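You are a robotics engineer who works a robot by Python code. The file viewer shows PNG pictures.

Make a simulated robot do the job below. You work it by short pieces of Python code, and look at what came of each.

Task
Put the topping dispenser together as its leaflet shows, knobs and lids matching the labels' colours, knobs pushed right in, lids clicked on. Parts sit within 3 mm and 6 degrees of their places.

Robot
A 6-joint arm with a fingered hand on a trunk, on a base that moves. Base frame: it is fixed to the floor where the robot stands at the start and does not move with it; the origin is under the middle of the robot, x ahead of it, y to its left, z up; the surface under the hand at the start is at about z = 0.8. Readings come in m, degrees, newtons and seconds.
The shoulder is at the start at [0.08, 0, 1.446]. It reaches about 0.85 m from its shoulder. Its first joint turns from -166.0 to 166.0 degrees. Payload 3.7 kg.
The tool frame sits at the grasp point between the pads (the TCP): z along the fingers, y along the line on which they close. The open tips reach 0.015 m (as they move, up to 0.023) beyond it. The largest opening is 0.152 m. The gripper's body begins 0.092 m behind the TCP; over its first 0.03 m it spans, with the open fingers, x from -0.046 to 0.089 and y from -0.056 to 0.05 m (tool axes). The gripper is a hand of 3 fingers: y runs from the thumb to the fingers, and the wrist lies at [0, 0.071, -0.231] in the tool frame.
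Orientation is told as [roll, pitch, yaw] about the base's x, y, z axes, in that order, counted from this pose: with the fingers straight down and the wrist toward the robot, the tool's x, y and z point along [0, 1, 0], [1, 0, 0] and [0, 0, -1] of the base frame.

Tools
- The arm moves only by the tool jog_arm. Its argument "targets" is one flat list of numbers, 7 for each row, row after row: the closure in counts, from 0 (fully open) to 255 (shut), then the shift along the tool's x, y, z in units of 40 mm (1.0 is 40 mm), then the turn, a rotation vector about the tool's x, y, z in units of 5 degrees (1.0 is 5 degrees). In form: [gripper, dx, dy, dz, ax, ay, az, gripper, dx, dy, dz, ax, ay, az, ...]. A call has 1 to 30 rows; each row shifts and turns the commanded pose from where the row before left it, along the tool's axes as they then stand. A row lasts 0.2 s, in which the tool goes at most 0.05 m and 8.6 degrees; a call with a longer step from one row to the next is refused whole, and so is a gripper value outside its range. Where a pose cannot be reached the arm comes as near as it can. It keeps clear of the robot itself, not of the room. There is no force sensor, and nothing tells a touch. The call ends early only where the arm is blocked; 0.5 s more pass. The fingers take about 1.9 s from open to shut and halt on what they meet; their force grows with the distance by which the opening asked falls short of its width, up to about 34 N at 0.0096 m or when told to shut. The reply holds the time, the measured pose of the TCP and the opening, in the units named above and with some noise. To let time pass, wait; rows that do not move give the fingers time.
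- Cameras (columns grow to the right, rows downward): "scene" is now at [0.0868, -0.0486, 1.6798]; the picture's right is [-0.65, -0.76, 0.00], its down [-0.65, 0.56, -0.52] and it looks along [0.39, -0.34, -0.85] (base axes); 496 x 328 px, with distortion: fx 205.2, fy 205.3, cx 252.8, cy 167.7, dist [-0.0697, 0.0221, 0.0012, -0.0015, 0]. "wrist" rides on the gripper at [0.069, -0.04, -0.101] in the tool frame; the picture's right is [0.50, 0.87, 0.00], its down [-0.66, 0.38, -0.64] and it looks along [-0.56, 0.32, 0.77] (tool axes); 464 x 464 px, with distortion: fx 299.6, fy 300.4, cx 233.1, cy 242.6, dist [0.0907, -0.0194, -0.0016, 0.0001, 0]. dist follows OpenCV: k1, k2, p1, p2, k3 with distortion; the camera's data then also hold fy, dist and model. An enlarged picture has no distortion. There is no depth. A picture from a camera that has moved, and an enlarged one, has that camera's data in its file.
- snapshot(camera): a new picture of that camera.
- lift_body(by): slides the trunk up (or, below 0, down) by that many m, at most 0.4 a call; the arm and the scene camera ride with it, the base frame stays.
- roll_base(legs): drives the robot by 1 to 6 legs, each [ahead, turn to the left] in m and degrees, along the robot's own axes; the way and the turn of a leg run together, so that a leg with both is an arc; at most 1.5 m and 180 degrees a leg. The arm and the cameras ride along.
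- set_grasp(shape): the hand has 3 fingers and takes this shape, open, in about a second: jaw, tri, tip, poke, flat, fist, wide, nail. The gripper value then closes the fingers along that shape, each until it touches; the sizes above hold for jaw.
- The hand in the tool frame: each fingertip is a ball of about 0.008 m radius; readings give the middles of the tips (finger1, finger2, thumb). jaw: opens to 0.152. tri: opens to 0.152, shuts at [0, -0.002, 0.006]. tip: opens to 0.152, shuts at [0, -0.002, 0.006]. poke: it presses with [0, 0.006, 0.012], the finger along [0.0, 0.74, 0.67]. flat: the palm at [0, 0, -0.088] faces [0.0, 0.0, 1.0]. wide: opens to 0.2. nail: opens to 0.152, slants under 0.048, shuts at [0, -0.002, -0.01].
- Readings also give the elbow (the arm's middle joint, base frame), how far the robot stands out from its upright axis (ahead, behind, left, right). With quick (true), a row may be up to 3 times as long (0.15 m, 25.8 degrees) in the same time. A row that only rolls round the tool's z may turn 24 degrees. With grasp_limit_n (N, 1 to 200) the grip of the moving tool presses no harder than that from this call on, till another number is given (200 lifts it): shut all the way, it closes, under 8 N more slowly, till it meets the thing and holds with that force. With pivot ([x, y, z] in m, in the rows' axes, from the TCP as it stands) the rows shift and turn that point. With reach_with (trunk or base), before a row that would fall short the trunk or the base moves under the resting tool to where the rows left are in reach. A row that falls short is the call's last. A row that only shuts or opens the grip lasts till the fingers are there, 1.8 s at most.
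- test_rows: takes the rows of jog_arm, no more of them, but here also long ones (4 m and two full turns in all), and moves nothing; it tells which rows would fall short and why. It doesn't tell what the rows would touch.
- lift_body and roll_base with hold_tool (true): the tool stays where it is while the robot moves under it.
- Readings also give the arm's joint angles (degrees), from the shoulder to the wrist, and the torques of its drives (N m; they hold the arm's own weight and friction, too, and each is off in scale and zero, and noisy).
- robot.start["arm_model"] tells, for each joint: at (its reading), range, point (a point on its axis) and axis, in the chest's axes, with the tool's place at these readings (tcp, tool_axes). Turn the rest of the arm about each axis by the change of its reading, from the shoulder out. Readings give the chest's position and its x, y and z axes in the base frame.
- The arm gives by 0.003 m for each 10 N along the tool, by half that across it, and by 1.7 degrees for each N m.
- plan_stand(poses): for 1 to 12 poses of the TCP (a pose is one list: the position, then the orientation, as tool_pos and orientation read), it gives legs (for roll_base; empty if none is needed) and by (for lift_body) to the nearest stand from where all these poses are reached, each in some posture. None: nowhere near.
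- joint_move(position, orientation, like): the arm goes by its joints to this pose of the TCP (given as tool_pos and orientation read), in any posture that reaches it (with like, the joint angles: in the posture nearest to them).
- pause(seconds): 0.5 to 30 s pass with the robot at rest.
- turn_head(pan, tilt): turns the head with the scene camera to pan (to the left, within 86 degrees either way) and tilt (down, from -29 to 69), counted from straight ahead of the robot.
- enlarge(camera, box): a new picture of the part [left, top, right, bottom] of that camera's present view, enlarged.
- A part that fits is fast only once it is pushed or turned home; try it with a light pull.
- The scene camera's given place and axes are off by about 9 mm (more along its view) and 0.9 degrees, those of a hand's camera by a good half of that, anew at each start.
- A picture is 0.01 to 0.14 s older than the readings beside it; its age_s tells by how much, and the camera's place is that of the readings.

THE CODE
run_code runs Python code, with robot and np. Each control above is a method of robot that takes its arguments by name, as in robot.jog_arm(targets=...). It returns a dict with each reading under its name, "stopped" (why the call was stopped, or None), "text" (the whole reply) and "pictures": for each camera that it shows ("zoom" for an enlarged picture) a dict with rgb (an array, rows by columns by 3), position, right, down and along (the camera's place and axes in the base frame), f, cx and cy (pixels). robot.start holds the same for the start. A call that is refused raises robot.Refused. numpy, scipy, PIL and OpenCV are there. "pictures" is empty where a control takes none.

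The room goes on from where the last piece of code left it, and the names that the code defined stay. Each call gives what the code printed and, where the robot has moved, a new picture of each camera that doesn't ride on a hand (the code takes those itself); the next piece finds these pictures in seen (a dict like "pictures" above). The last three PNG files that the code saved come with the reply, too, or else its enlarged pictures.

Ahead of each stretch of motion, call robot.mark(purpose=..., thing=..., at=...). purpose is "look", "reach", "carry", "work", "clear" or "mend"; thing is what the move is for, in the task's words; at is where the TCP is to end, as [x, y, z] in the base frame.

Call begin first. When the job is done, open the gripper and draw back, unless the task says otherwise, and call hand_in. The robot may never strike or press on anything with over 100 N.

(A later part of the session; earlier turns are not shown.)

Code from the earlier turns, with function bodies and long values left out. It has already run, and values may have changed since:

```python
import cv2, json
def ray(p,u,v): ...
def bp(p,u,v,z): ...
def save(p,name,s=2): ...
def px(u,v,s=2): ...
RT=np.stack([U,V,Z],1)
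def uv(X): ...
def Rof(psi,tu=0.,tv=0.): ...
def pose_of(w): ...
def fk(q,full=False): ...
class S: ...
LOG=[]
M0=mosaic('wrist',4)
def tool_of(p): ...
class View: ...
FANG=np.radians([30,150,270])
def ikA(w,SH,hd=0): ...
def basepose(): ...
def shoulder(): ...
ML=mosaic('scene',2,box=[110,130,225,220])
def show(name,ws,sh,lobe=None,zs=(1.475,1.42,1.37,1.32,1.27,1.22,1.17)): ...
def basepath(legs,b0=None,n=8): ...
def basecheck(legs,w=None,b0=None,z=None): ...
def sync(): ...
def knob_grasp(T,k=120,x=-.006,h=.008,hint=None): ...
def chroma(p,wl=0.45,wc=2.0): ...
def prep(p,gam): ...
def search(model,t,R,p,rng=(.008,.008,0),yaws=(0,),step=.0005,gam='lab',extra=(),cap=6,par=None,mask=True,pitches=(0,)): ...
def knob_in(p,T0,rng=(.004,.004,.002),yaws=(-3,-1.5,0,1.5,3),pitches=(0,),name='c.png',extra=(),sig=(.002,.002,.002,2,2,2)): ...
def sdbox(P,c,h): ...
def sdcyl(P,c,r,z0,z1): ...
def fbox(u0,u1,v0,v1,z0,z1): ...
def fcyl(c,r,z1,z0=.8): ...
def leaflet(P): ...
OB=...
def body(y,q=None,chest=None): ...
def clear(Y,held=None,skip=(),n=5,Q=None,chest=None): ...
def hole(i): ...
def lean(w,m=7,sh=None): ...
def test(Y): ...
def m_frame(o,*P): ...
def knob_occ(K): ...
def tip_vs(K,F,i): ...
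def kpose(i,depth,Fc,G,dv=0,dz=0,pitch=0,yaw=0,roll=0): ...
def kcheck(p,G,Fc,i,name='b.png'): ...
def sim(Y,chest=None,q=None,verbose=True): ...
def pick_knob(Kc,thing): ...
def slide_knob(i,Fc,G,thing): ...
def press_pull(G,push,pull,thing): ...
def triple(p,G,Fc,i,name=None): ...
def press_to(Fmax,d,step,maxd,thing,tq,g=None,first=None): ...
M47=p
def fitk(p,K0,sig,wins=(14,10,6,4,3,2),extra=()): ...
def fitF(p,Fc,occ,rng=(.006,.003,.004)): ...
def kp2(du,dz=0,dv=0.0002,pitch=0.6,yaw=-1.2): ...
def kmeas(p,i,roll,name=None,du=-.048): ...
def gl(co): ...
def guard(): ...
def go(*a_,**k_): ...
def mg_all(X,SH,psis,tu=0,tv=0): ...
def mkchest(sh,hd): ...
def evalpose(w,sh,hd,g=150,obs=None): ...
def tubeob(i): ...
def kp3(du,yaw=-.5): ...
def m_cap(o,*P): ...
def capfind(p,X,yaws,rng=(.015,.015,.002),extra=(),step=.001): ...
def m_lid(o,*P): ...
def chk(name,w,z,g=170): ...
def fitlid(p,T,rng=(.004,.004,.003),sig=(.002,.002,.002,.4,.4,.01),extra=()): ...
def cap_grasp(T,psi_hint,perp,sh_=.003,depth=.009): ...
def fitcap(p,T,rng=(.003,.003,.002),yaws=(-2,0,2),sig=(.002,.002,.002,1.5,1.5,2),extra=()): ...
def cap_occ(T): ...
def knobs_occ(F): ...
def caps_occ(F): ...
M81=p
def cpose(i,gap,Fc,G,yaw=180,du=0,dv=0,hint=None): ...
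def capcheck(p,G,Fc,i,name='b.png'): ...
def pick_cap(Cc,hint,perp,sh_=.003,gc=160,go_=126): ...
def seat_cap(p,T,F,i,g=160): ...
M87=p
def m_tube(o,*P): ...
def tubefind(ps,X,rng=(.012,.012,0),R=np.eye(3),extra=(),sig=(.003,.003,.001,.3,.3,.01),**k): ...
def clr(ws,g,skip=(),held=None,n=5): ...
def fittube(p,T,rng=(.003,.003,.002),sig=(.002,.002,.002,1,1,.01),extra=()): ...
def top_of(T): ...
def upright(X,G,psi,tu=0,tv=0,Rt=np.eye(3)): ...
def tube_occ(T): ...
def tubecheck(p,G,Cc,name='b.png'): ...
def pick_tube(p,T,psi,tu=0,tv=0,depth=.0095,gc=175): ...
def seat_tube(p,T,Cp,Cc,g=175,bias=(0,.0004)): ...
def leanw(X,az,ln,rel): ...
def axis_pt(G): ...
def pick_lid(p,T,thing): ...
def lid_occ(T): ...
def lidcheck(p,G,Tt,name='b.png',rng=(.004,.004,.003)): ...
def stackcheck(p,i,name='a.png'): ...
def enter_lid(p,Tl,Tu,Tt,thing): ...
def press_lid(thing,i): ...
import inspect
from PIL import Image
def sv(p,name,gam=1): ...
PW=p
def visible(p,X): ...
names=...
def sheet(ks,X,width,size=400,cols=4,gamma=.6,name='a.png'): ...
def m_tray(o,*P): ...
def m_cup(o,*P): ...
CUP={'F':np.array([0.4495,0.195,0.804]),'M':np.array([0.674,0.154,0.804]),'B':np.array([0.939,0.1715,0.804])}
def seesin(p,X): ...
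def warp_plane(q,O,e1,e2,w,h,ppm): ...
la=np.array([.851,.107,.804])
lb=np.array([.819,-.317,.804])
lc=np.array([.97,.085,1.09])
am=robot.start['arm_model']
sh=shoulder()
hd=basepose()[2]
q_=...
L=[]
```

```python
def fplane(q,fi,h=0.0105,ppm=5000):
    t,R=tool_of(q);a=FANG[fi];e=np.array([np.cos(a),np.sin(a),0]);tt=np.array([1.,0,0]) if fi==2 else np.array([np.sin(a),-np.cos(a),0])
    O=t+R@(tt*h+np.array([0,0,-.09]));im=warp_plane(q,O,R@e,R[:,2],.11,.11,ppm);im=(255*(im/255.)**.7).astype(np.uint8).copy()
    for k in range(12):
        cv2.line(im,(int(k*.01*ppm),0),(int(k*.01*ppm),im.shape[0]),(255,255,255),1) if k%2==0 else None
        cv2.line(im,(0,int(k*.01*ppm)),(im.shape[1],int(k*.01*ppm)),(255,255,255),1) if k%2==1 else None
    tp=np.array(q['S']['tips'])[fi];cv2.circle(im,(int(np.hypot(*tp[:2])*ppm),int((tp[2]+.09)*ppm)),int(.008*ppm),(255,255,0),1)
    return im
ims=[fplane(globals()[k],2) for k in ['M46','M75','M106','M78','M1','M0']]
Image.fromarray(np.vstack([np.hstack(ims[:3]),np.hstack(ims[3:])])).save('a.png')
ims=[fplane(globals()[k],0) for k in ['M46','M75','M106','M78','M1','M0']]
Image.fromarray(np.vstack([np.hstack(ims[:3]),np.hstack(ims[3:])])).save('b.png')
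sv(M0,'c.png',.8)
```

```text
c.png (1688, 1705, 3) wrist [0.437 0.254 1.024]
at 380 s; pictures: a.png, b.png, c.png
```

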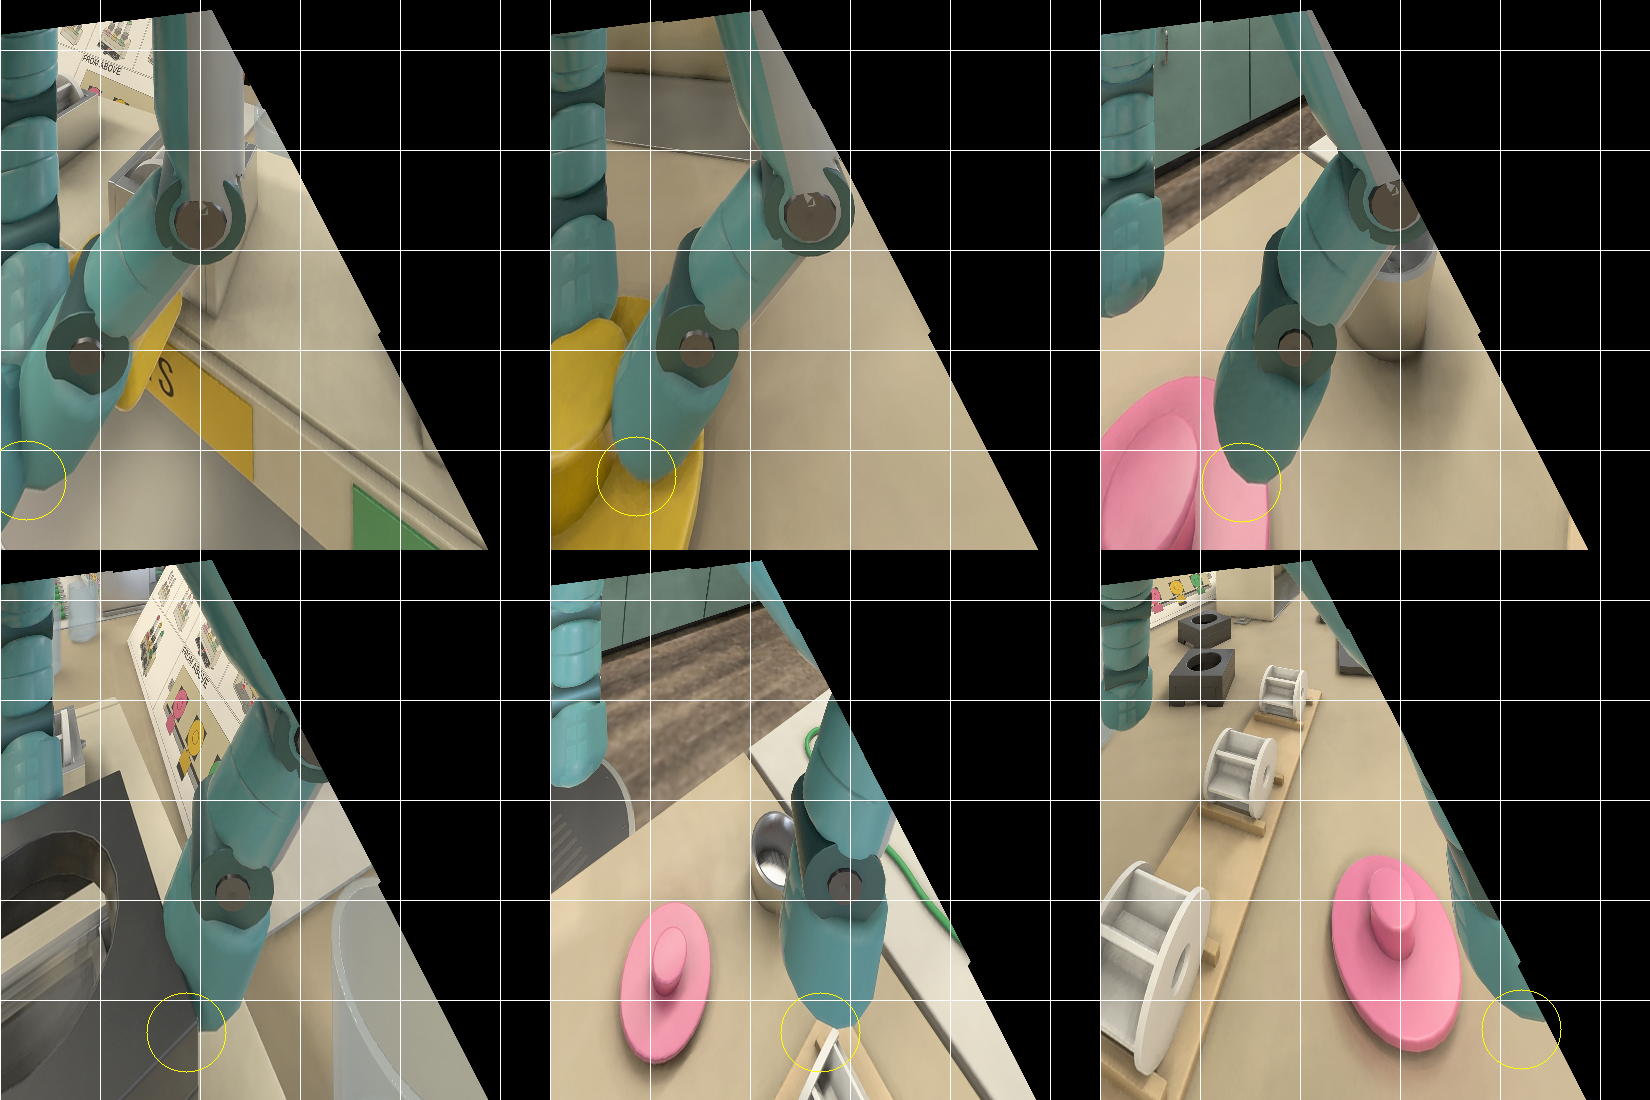

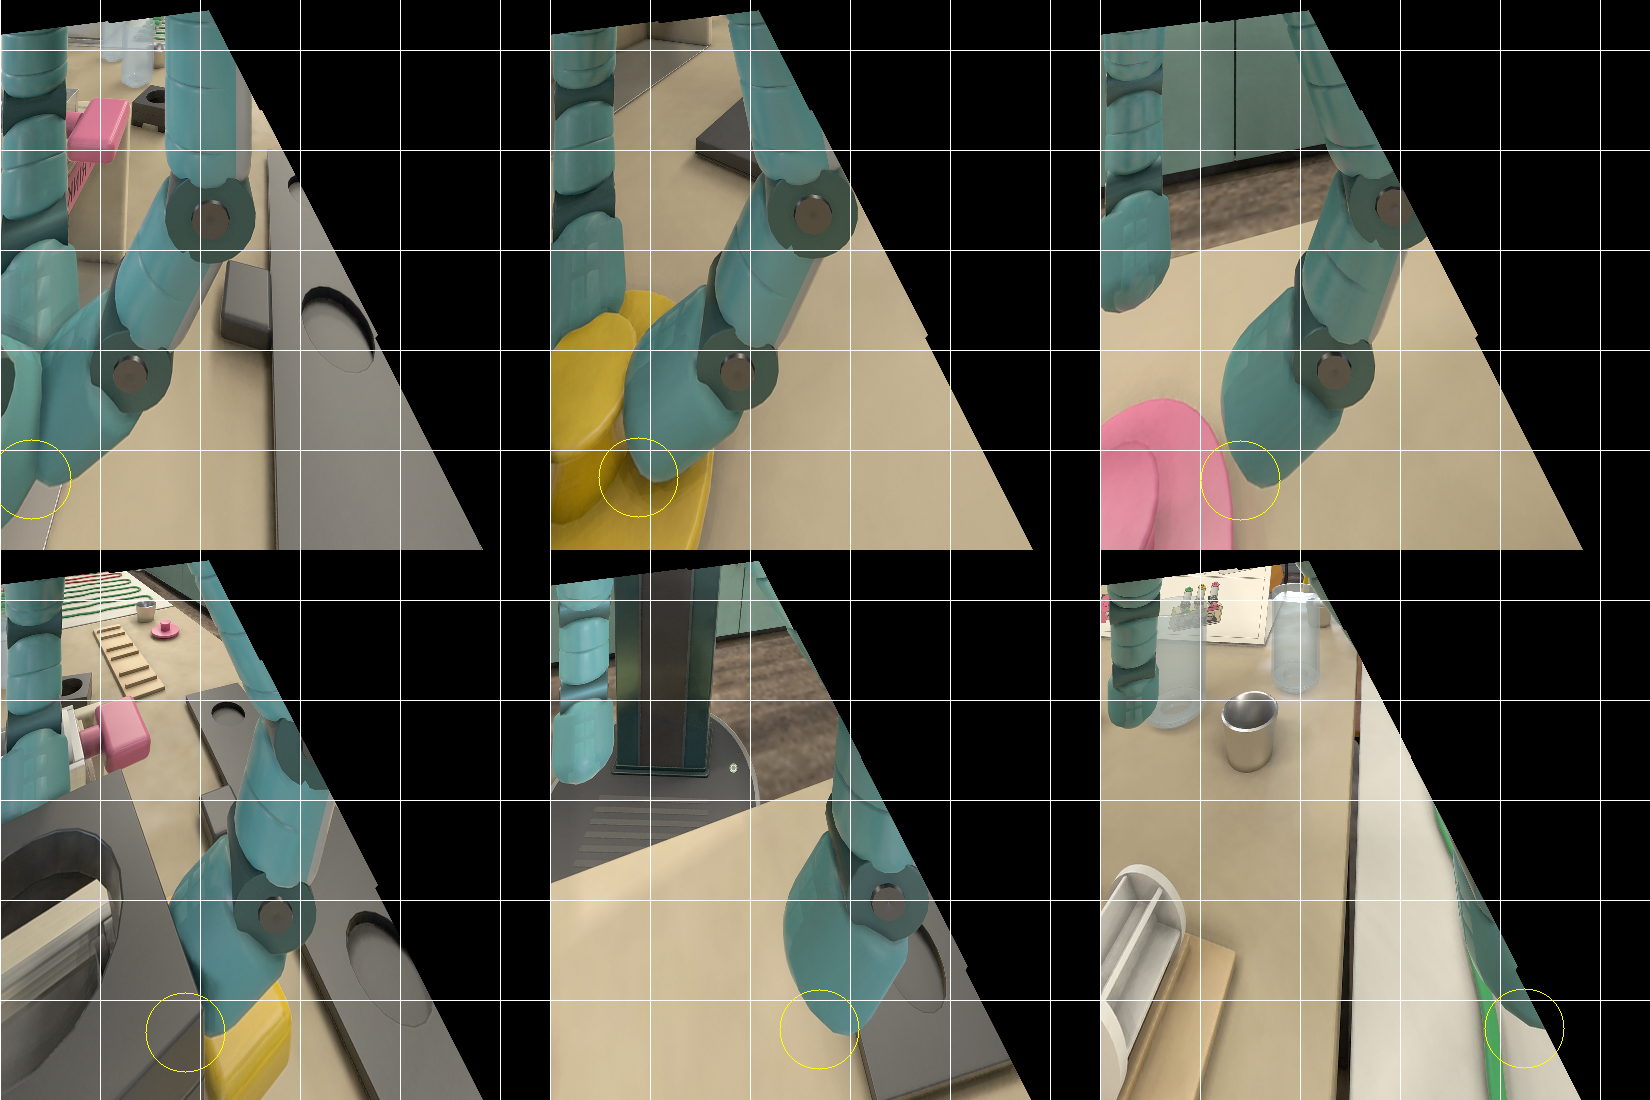

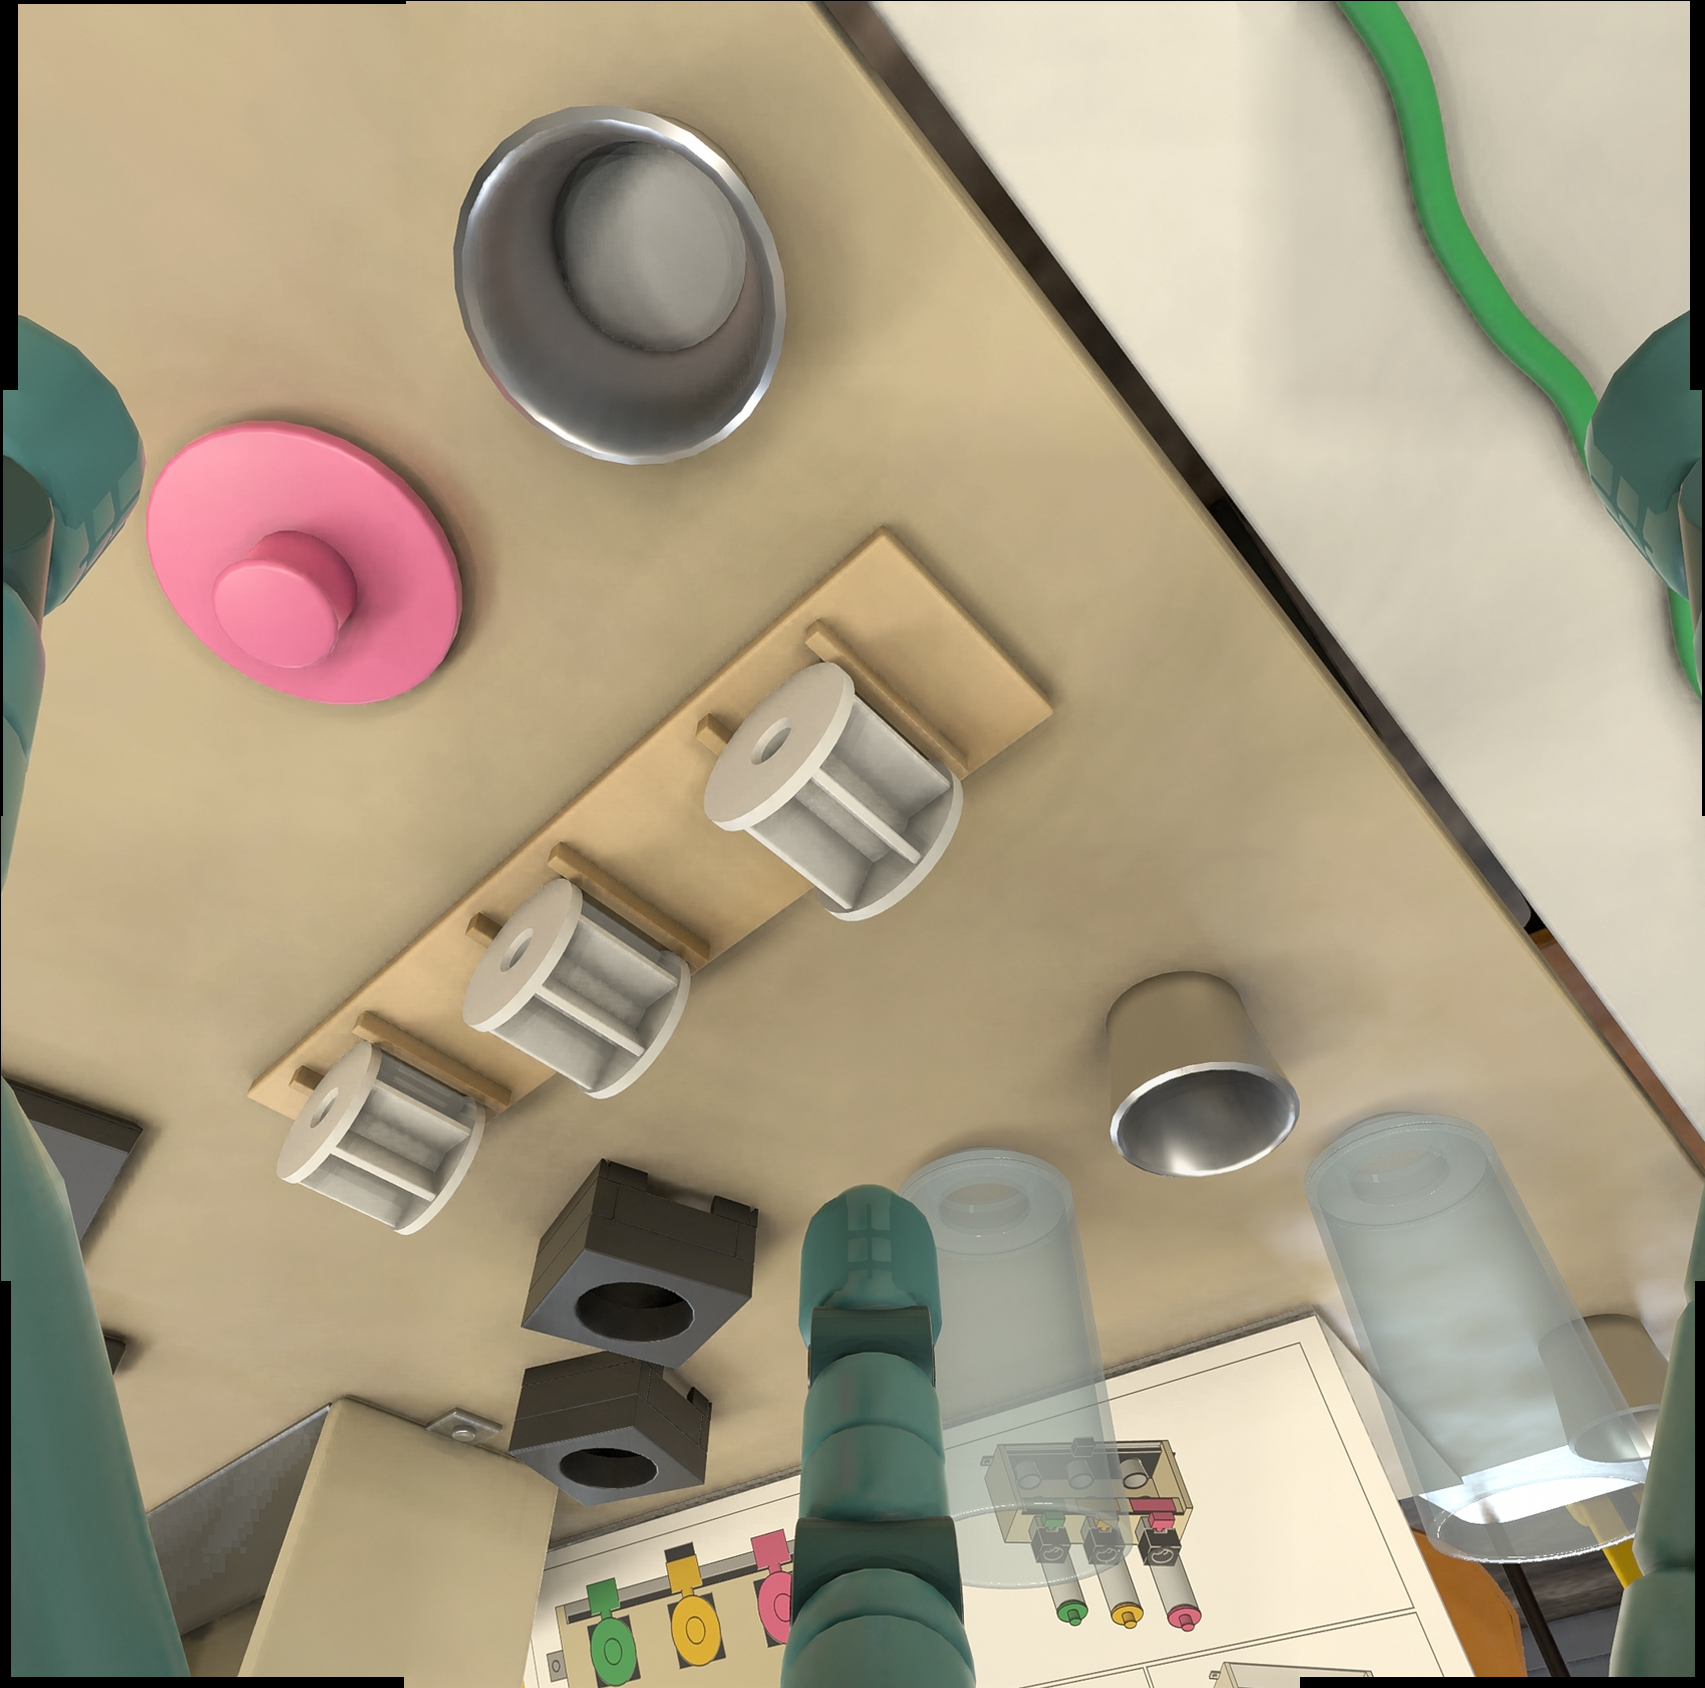

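```python
q=M0;t_,R_=tool_of(q);cam=R_.T@(uv(np.array(q['position']))-t_);e=np.array([np.cos(FANG[1]),np.sin(FANG[1]),0])
def ray2(x,y):
    d=np.array(q['along'])+np.array(q['right'])*(x-q['cx'])/q['f']+np.array(q['down'])*(y-q['cy'])/q['f'];d=R_.T@uv(d);return np.array([cam@e,cam[2]]),np.array([d@e,d[2]])/np.hypot(d@e,d[2])
def onray(x,y,P,Lk):
    o,d=ray2(x,y);b=(P-o)@d;h2=Lk**2-(np.sum((P-o)**2)-b*b);return o+d*(b+np.sqrt(max(h2,0))),o+d*(b-np.sqrt(max(h2,0)))
print(cam,onray(872,1340,np.array([.0843,.006]),.0294))
J_=onray(872,1340,np.array([.0843,.006]),.0294)
for j in J_: print(j,onray(875,1570,j,.035))
print(onray(875,1570,np.array([.041,-.095]),.049))
```

```text
[ 0.069 -0.04  -0.101] (array([ 0.113 , -0.0002]), array([ 0.073 , -0.0211]))
[ 0.113  -0.0002] (array([ 0.1283, -0.0317]), array([ 0.1197, -0.0345]))
[ 0.073  -0.0211] (array([ 0.1022, -0.0404]), array([ 0.0611, -0.0541]))
(array([ 0.0656, -0.0526]), array([-0.0041, -0.0758]))
at 380 s; pictures: none, as the robot has not moved
```

```python
_body_old=body
FT=np.array([.006,.0175,.028,.037,.054,.0843])
FK_=np.array([[42,52.5,59,64,69,66.5],[-46.5,-47,-48.7,-51,-54,-54.6]])/1e3
FJ_=np.array([[26,37.4,46.8,55,67.7,78],[-15.3,-15.7,-15.7,-17,-19.7,-21.5]])/1e3
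S.wide=False
def fpts(g):
    r=max(0.0843-0.0762*g/255,getattr(S,'rmin',0))
    P=np.array([[r,.006],[np.interp(r,FT,FJ_[0]),np.interp(r,FT,FJ_[1])],[np.interp(r,FT,FK_[0]),np.interp(r,FT,FK_[1])],[.041,-.096]])
    if S.wide:
        a=np.radians(15)*(1-g/255);P=P[3]+(P-P[3])@np.array([[np.cos(a),-np.sin(a)],[np.sin(a),np.cos(a)]])
    return P
def body(y,q=None,chest=None):
    p,R=pose_of(y);P=fpts(y[6]);out=[]
    for a in FANG:
        e=np.array([np.cos(a),np.sin(a),0])
        for X,rad in [(P[0],.0085),((P[0]+P[1])/2,.0105),(P[1],.0115),((P[1]+P[2])/2,.011),(P[2],.012),(P[2]*.67+P[3]*.33,.012),(P[2]*.33+P[3]*.67,.012)]: out.append((e*X[0]+[0,0,X[1]],rad,'finger'))
    for a in np.radians(np.arange(0,360,30)): out+=[(np.array([.040*np.cos(a),.040*np.sin(a),z]),.0115,'palm') for z in(-.098,-.115,-.133)]
    out+=[(np.array([.072,-.042,-.112]),.024,'cam'),(np.array([0,.022,-.172]),.045,'wrist'),(np.array([0,.071,-.231]),.05,'wrist')]
    C=list(uv(p+np.array([o[0] for o in out])@R.T));rad=[o[1] for o in out];nm=[o[2] for o in out]
    if q is not None:
        ch=chest or S.chest;pts=uv(ch[0]+fk(q,True)[2]@ch[1].T)
        for s in np.linspace(0,1,7)[:-1]: C.append(pts[2]+(pts[4]-pts[2])*s);rad.append(.06 if s<.2 else .05);nm.append('forearm')
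        for s in (.5,.75): C.append(pts[1]+(pts[2]-pts[1])*s);rad.append(.06);nm.append('upper')
    return np.array(C),np.array(rad),nm
S.wide=True;print(fpts(0));S.wide=False
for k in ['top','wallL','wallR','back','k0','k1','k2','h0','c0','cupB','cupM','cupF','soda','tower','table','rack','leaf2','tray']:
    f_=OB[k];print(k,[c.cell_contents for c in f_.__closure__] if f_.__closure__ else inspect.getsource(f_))
print(getattr(S,'rmin',None))
```

```text
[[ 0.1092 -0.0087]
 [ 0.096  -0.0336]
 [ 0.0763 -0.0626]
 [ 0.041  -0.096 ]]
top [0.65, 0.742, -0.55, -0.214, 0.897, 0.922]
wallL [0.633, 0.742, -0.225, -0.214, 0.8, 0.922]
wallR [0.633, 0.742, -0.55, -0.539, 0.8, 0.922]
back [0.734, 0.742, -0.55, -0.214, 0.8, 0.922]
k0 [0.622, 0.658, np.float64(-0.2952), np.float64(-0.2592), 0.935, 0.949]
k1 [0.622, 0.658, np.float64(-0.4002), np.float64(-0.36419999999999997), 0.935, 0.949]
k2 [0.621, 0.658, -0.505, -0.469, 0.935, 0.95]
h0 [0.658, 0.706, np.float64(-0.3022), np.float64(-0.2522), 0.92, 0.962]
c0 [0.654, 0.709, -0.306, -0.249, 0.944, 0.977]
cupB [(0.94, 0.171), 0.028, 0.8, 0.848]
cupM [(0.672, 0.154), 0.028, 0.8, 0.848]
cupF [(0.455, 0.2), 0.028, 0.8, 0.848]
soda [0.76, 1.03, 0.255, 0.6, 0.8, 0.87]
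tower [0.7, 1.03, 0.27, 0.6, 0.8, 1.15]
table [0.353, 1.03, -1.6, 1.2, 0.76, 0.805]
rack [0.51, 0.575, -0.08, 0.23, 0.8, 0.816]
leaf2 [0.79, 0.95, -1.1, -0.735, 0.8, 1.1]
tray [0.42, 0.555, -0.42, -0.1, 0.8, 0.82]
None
at 380 s; pictures: none, as the robot has not moved
```

```python
OB['top']=fbox(0.6485,0.742,-0.552,-0.212,0.895,0.9225);OB['wallL']=fbox(0.631,0.742,-0.2242,-0.212,0.8,0.9225);OB['wallR']=fbox(0.631,0.742,-0.552,-0.5398,0.8,0.9225);OB['back']=fbox(0.722,0.742,-0.552,-0.212,0.8,0.9225)
VS=[-0.277,-0.382,-0.487]
for i in range(3): OB['k%d'%i]=fbox(0.621,0.658,VS[i]-.0187,VS[i]+.0187,0.935,0.951)
for k in 'FMB': OB['cup'+k]=fcyl(tuple(CUP[k][:2]),.025,.841)
def margins(sh,hd,lean=15):
    out=[]
    for k in 'BMF':
        az=np.degrees(np.arctan2(*(CUP[k][:2]-sh[:2])[::-1]))
        out.append(min(ikA(leanw(CUP[k]+[0,0,h],az,lean,120),sh[None],hd)[1][0] for h in(.03,.09)))
    for v_ in VS: out.append(min(ikA(np.r_[0.589-du,v_,z,120,lean,0],sh[None],hd)[1][0] for du,z in((0,.8465),(.02,.90))))
    out.append(min(ikA(np.r_[u_,-.382,.807,60,0,0],sh[None],hd)[1][0] for u_ in(.41,.492)))
    for v_ in VS: out.append(min(ikA(np.r_[u_,v_,.8225,60,0,0],sh[None],hd)[1][0] for u_ in(.51,.545)))
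    return np.array(out)
for bu,bv,hd in [(0.32,-0.125,40),(0.36,-0.135,30),(0.38,-0.14,15),(0.34,-0.13,30),(0.30,-0.12,50)]:
    h=np.radians(hd);c,s=np.cos(h),np.sin(h)
    col=max(bu+x*c-y*s for x in(-.085,-.22) for y in(-.135,.135));leg=np.hypot(bu-.4,bv-.195)-.329
    print((bu,bv,hd),'col %.3f leg %.3f'%(.353-col,leg))
    for z in (1.473,1.42,1.37,1.32,1.27):
        print('   ',z,margins(np.array([bu+.08*c,bv+.08*s,z]),hd).round())
```

```text
(0.32, -0.125, 40) col 0.011 leg 0.001
    1.473 [-64.  45.  38.  -4.   4.  13.  49.  36.  47.  24.]
    1.42 [-32.  37.  27.  -1.  -1.   6.  44.  27.  37.  48.]
    1.37 [-4. 29. 17.  0. -5.  2. 35. 18. 29. 39.]
    1.32 [21. 20.  8.  2. -8. -2. 27. 10. 20. 30.]
    1.27 [35. 11.  0. -4. -5. -6. 17.  1. 12. 22.]
(0.36, -0.135, 30) col -0.001 leg 0.003
    1.473 [-38.  44.  40.   1.  15.  19.  41.  39.  49.  52.]
    1.42 [-5. 36. 28. -4.  8. 13. 34. 30. 40. 48.]
    1.37 [25. 28. 19. -8.  3.  7. 29. 22. 31. 38.]
    1.32 [37. 19. 10. -7. -2.  3. 25. 13. 22. 30.]
    1.27 [ 30.  10.   3. -10.  -7.  -2.  17.   3.  13.  21.]
(0.38, -0.14, 15) col 0.020 leg 0.007
    1.473 [-29.  44.  43.  15.  22.  23.  32.  39.  50.  52.]
    1.42 [ 5. 36. 32.  7. 15. 16. 26. 31. 41. 45.]
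    1.37 [35. 28. 22.  2.  9. 11. 22. 21. 31. 38.]
    1.32 [36. 19. 14. -5.  3.  5. 18. 10. 22. 29.]
    1.27 [ 29.  10.   7. -14.  -3.  -0.  13.   1.  13.  20.]
(0.34, -0.13, 30) col 0.019 leg 0.001
    1.473 [-50.  45.  40.  -6.  10.  16.  46.  37.  47.  43.]
    1.42 [-17.  36.  28.  -7.   4.  10.  39.  28.  38.  47.]
    1.37 [12. 28. 18. -6. -1.  5. 34. 19. 29. 38.]
    1.32 [37. 20. 10. -3. -5.  0. 26. 11. 21. 29.]
    1.27 [32. 11.  2. -8. -8. -4. 18.  2. 12. 21.]
(0.3, -0.12, 50) col 0.004 leg 0.001
    1.473 [-81.  46.  38.   3.  -2.   9.  44.  35.  47.   4.]
    1.42 [-49.  37.  26.   4.  -6.   3.  43.  26.  37.  40.]
    1.37 [-22.  29.  16.   5.  -7.  -1.  34.  18.  28.  40.]
    1.32 [ 2. 21.  7.  6. -4. -4. 25.  9. 20. 31.]
    1.27 [22. 12. -0.  1. -2. -7. 17.  1. 12. 23.]
at 380 s; pictures: none, as the robot has not moved
```

```python
from PIL import Image as _I
def drawpts(v,P,col=(255,0,0)):
    im=np.ascontiguousarray(np.clip(v.im,0,255).astype(np.uint8))
    for X in P:
        x,y=np.ravel(v.pr(np.array(X)))[:2];cv2.circle(im,(int(x),int(y)),2,col,-1)
    return im
edge=np.linspace(la,lc,30);bot=np.linspace(la,lb,30)
ims=[drawpts(View(q,np.array([0.9,0.13,0.93]),0.42,size=600,gamma=.9),np.vstack([edge,bot])) for q in (ML,M0,M81,PW,M47,M87)]
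Image.fromarray(np.vstack([np.hstack(ims[:3]),np.hstack(ims[3:])])).save('a.png')
```

```text
at 380 s; pictures: a.png
```

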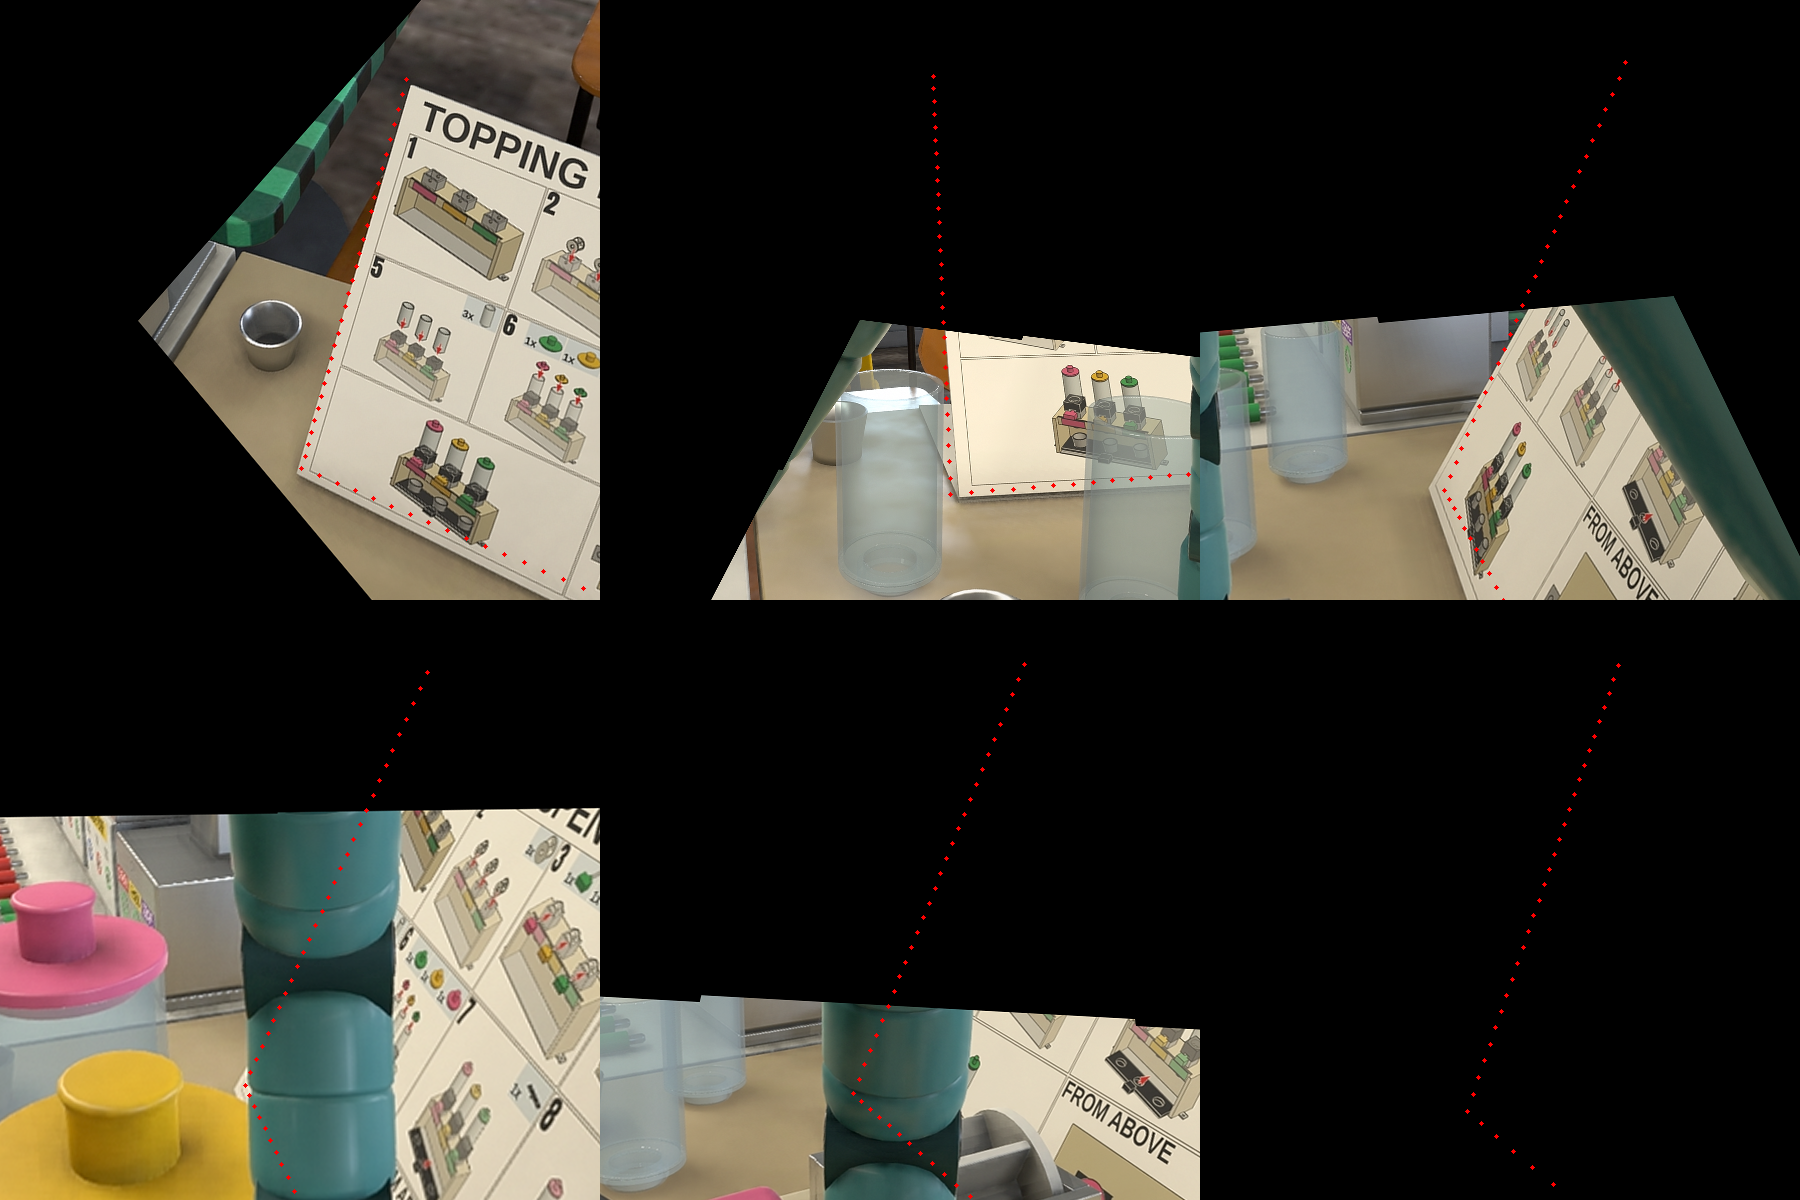

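```python
Vs={k:View(globals()[k],np.array([0.9,0.13,0.93]),0.42,size=600,gamma=.9) for k in('ML','M0','M81')}
def rayv(k,x,y):
    o=uv(np.array(globals()[k]['position']));P=np.array(Vs[k].on(x,y,0.7));d=P-o
    if np.linalg.norm(d)>5 or d[2]>0: pass
    return o,d/np.linalg.norm(d)
def pl(k,a,b):
    o,d1=rayv(k,*a);_,d2=rayv(k,*b);n=np.cross(d1,d2);n/=np.linalg.norm(n);return n,n@o
Ps=[pl('M0',(359,497),(345,331)),pl('M81',(230,487),(328,310)),pl('ML',(298,473),(411,86))]
for z in(.804,.9,1.0,1.07):
    A=np.array([p_[0][:2] for p_ in Ps]);b=np.array([p_[1]-p_[0][2]*z for p_ in Ps]);x=np.linalg.lstsq(A,b,rcond=None)[0];print(z,x,(A@x-b).round(4),Vs['ML'].on(411,86,z))
print(Vs['M81'].on(230,487,.806),Vs['M0'].on(359,497,.806),Vs['ML'].on(298,473,.806),Vs['ML'].on(530,598,.806))
```

```text
0.804 [0.8377 0.1067] [-0. -0.  0.] [1.2896 0.1844 0.804 ]
0.9 [0.8918 0.1003] [ 0.0003  0.0002 -0.0004] [1.1805 0.1494 0.9   ]
1.0 [0.9481 0.0937] [ 0.0006  0.0004 -0.0008] [1.0669 0.113  1.    ]
1.07 [0.9875 0.0891] [ 0.0009  0.0006 -0.0011] [0.9873 0.0875 1.07  ]
[0.842  0.1112 0.806 ] [0.8424 0.1042 0.806 ] [0.8445 0.1074 0.806 ] [ 0.8111 -0.0808  0.806 ]
at 380 s; pictures: none, as the robot has not moved
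```

```python
def leaflet(P):
    a=np.array([.840,.108,.804]);b=np.array([.775,-.317,.804]);c=np.array([.9875,.089,1.07]);e1=(b-a)/np.linalg.norm(b-a);e2=c-a-e1*((c-a)@e1);h=np.linalg.norm(e2);e2/=h;R=np.stack([e1,e2,np.cross(e1,e2)],1)
    return sdbox((P-a)@R,np.array([.215,h/2,0]),np.array([.215,h/2,.005]))
OB['leaflet']=leaflet;OB['wedge']=fbox(0.93,1.0,-.3,.097,.8,.96)
def mind(w,g,sh,hd,skip=()):
    q,m=ikA(np.array(w,float),np.array(sh,float)[None],hd);q=q[0];C,rad,nm=body(np.r_[w,g],q,mkchest(sh,hd))
    best=min(((f(C)-rad).min(),o,nm[int(np.argmin(f(C)-rad))]) for o,f in OB.items() if o not in skip)
    return m[0],best,q
def cupw(X,psi,la_,lean,h=.024):
    w=np.r_[0,0,0,psi,lean*np.cos(np.radians(la_)),lean*np.sin(np.radians(la_))];R=RT.T@Rof(*w[3:]);w[:3]=np.array(X)+[0,0,h]-R[:,2]*.006;return w
bu,bv,hd=0.37,-0.165,10;sh=np.array([bu+.08*np.cos(np.radians(hd)),bv+.08*np.sin(np.radians(hd)),1.34])
for lean in(15,20):
  for la_ in(-20,0,20,35):
    L=[]
    for rel in(60,80,100,120,180,240):
        w=cupw(CUP['B'],la_+rel,la_,lean);R=RT.T@Rof(*w[3:]);a=mind(w,150,sh,hd,('table','cupB'));b=mind(w-np.r_[R[:,2]*.06,0,0,0],150,sh,hd,('table','cupB'));c=min(a[1],b[1])
        L.append('%d:m%d %d%s'%(rel,min(a[0],b[0]),c[0]*1e3,c[1][:4]+'/'+c[2][:3]))
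    print(lean,la_,' | '.join(L))
```

```text
15 -20 60:m-73 -23towe/wri | 80:m-71 -39towe/wri | 100:m-64 -47towe/wri | 120:m-51 -47towe/wri | 180:m5 -18leaf/cam | 240:m-6 4wedg/fin
15 0 60:m-53 -12towe/wri | 80:m-46 -21towe/wri | 100:m-33 -21towe/wri | 120:m-16 -12towe/wri | 180:m36 -21wedg/cam | 240:m23 6wedg/fin
15 20 60:m-32 -7leaf/fin | 80:m-19 -9leaf/fin | 100:m-2 -4wedg/fin | 120:m15 -20leaf/cam | 180:m12 -13wedg/cam | 240:m43 10wedg/fin
15 35 60:m-17 -12leaf/fin | 80:m-1 -13wedg/fin | 100:m16 -21leaf/cam | 120:m33 -16wedg/cam | 180:m-5 -12leaf/fin | 240:m30 0leaf/wri
20 -20 60:m-64 -32towe/wri | 80:m-65 -47towe/wri | 100:m-59 -55towe/wri | 120:m-48 -55towe/wri | 180:m6 -15leaf/cam | 240:m-7 6wedg/fin
20 0 60:m-41 -12towe/wri | 80:m-35 -21towe/wri | 100:m-24 -21towe/wri | 120:m-9 -12towe/wri | 180:m41 -21wedg/cam | 240:m23 6wedg/fin
20 20 60:m-17 -9leaf/fin | 80:m-5 -14leaf/fin | 100:m9 -7wedg/fin | 120:m25 -16leaf/cam | 180:m15 -17leaf/cam | 240:m50 6wedg/fin
20 35 60:m0 -12wedg/fin | 80:m14 -16wedg/fin | 100:m29 -20leaf/cam | 120:m43 -17leaf/cam | 180:m-5 -12leaf/cam | 240:m41 0leaf/pal
at 380 s; pictures: none, as the robot has not moved
```

```python
sc=[k for k,v in list(globals().items()) if isinstance(v,dict) and 'rgb' in v and v.get('cam')=='scene']
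print([(k,globals()[k]['rgb'].shape[:2],visible(globals()[k],(0.88,0.33,0.9))[0]) for k in sc])
L=[(round(float(visible(globals()[k],(0.88,0.33,0.95))[2]),1),k) for k in names if visible(globals()[k],(0.88,0.33,0.95))[0]];print(sorted(L)[::-1][:30])
print(robot.start['pictures'].keys())
save(robot.start['pictures']['scene']['rgb'],'b.png',2.5)
```

```text
[('s1', (324, 496), np.False_), ('s2', (324, 496), np.False_), ('sF', (324, 496), np.False_), ('sK', (324, 496), np.False_), ('sW', (324, 496), np.False_), ('sL', (324, 496), np.False_), ('ML', (633, 893), np.False_), ('MS1', (625, 880), np.False_), ('MS2', (324, 496), np.False_), ('MS3', (628, 916), np.False_), ('ps', (624, 936), np.False_), ('MS4', (624, 936), np.False_)]
[(2.8, 'M103'), (1.4, 'M105'), (1.2, 'M104')]
dict_keys(['scene', 'wrist'])
at 380 s; pictures: b.png
```

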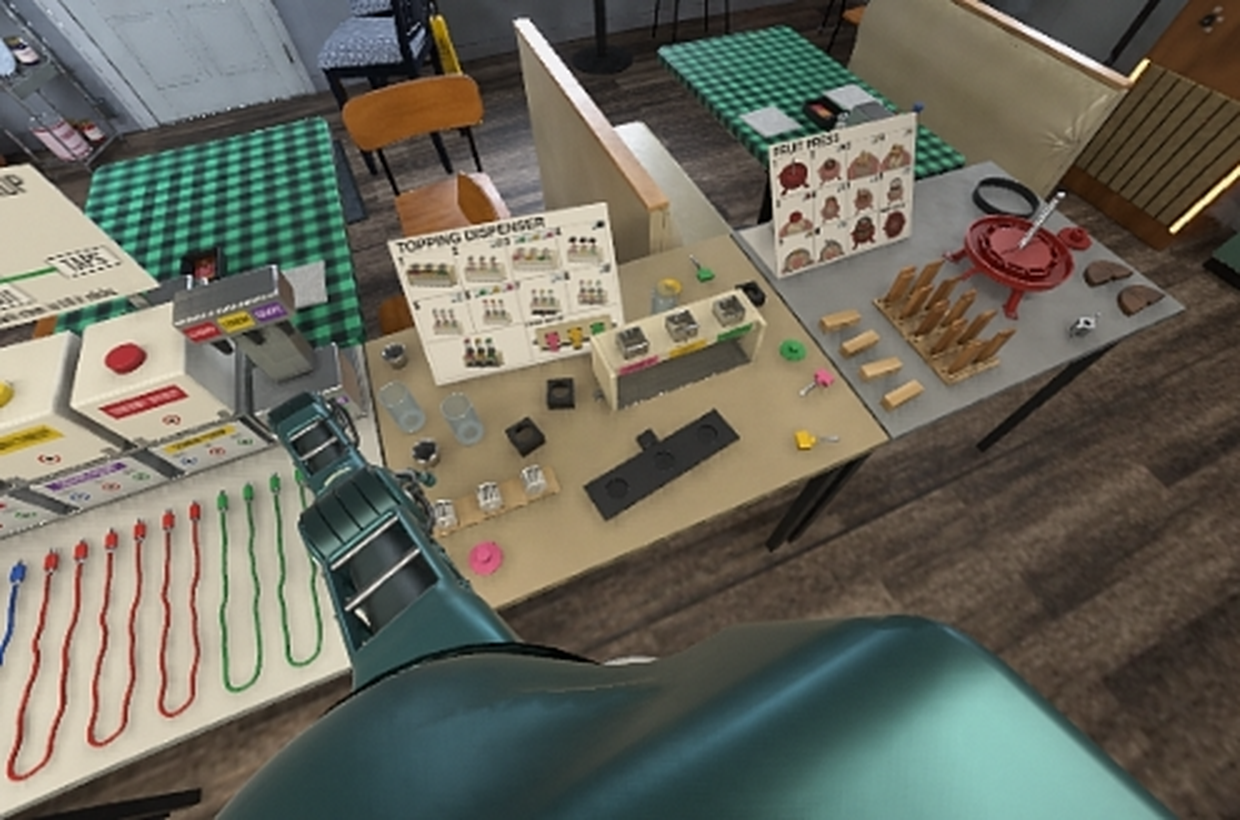

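```python
P0=dict(robot.start['pictures']['scene']);print(P0.keys())
ks=['M103','M105','M81','PW','M47','M86']
VV={k:View(globals()[k],np.array([0.88,0.28,0.90]),0.45,size=600,gamma=.8) for k in ks}
ims=[np.clip(VV[k].im,0,255).astype(np.uint8) for k in ks]
Image.fromarray(np.vstack([np.hstack(ims[:3]),np.hstack(ims[3:])])).save('a.png')
print([uv(np.array(globals()[k]['position'])).round(3) for k in ks])
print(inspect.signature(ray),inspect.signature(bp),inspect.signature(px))
```

```text
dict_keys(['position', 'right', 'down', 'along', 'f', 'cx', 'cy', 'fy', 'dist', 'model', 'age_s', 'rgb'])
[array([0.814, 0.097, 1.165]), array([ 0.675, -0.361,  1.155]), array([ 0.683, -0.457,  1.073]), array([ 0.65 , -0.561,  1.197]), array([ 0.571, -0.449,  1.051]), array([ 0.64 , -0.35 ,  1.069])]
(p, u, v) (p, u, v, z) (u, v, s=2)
at 380 s; pictures: a.png
```

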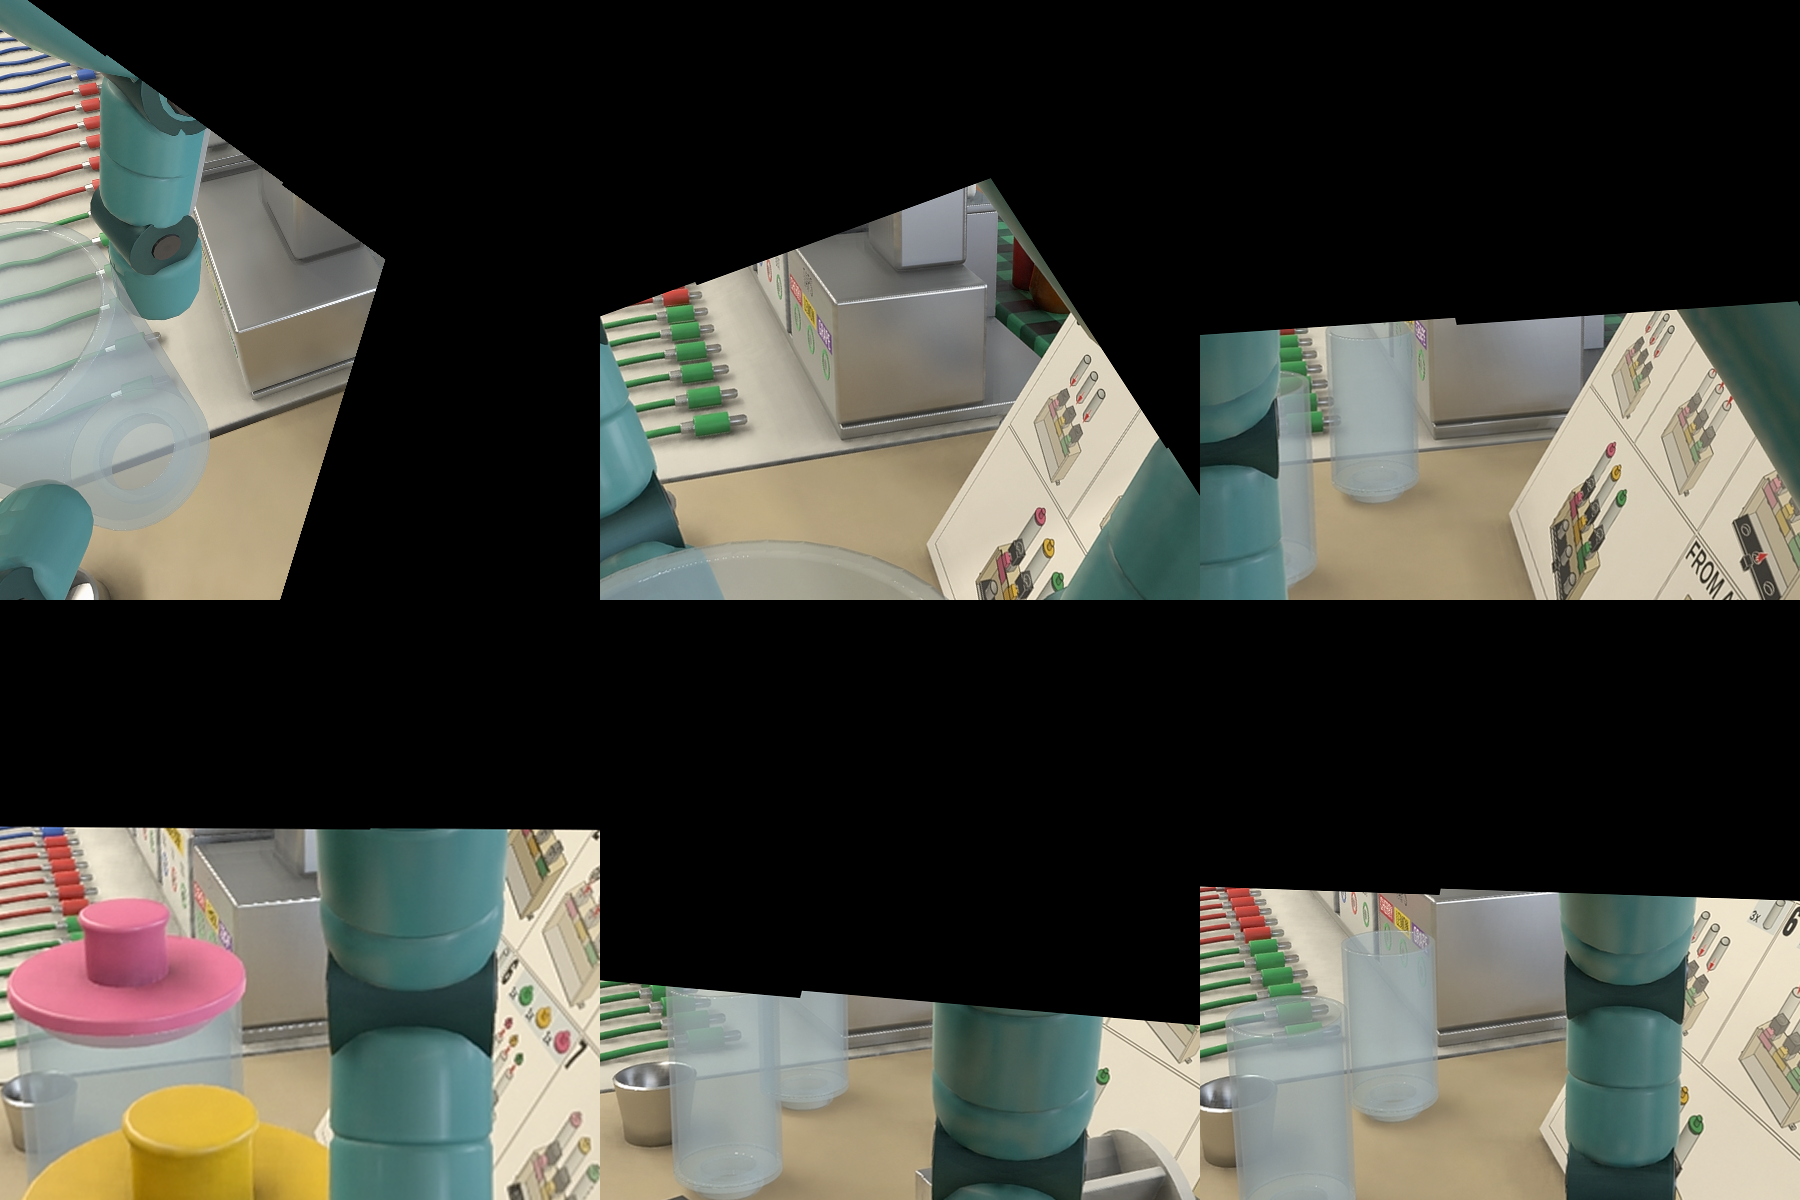

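```python
a=VV['M105'];b=VV['M103']
c0=np.array(a.on(241,438,.804));print('foot',c0,b.on(253,398,.804))
print('top front',a.on(238,304,n=(0,1,0),X=c0),'top back',a.on(386,286,n=(0,1,0),X=c0),b.on(237,332,n=(0,1,0),X=c0))
zt=a.on(238,304,n=(0,1,0),X=c0)[2]
print('column',a.on(300,268,zt),a.on(366,263,zt),b.on(298,262,zt),'far',a.on(197,247,zt))
# tower head in the start picture (2.5x enlarged coordinates)
for nm,xy in [('col foot R',(312,372)),('col foot front',(280,382)),('base foot',(375,430))]: print(nm,uv(bp(P0,xy[0]/2.5,xy[1]/2.5,zt if 'col' in nm else .804)))
for z in(1.05,1.1,1.15): print(z,[uv(bp(P0,x/2.5,y/2.5,z)).round(3) for x,y in[(276,266),(283,292),(174,318),(173,294)]])
```

```text
foot [0.8266 0.2564 0.804 ] [0.8287 0.2596 0.804 ]
top front [0.8267 0.2564 0.9111] top back [0.9398 0.2564 0.9123] [0.8272 0.2564 0.9194]
column [0.8928 0.3188 0.9111] [0.9468 0.3146 0.9111] [0.8886 0.3061 0.9111] far [0.8272 0.3976 0.9111]
col foot R [0.865  0.3108 0.9111]
col foot front [0.8659 0.3706 0.9111]
base foot [0.7672 0.2499 0.804 ]
1.05 [array([1.008, 0.294, 1.05 ]), array([0.932, 0.285, 1.05 ]), array([0.948, 0.467, 1.05 ]), array([1.013, 0.472, 1.05 ])]
1.1 [array([0.936, 0.269, 1.1  ]), array([0.866, 0.261, 1.1  ]), array([0.88 , 0.428, 1.1  ]), array([0.94 , 0.433, 1.1  ])]
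1.15 [array([0.864, 0.244, 1.15 ]), array([0.799, 0.236, 1.15 ]), array([0.813, 0.389, 1.15 ]), array([0.867, 0.394, 1.15 ])]
at 380 s; pictures: none, as the robot has not moved
```

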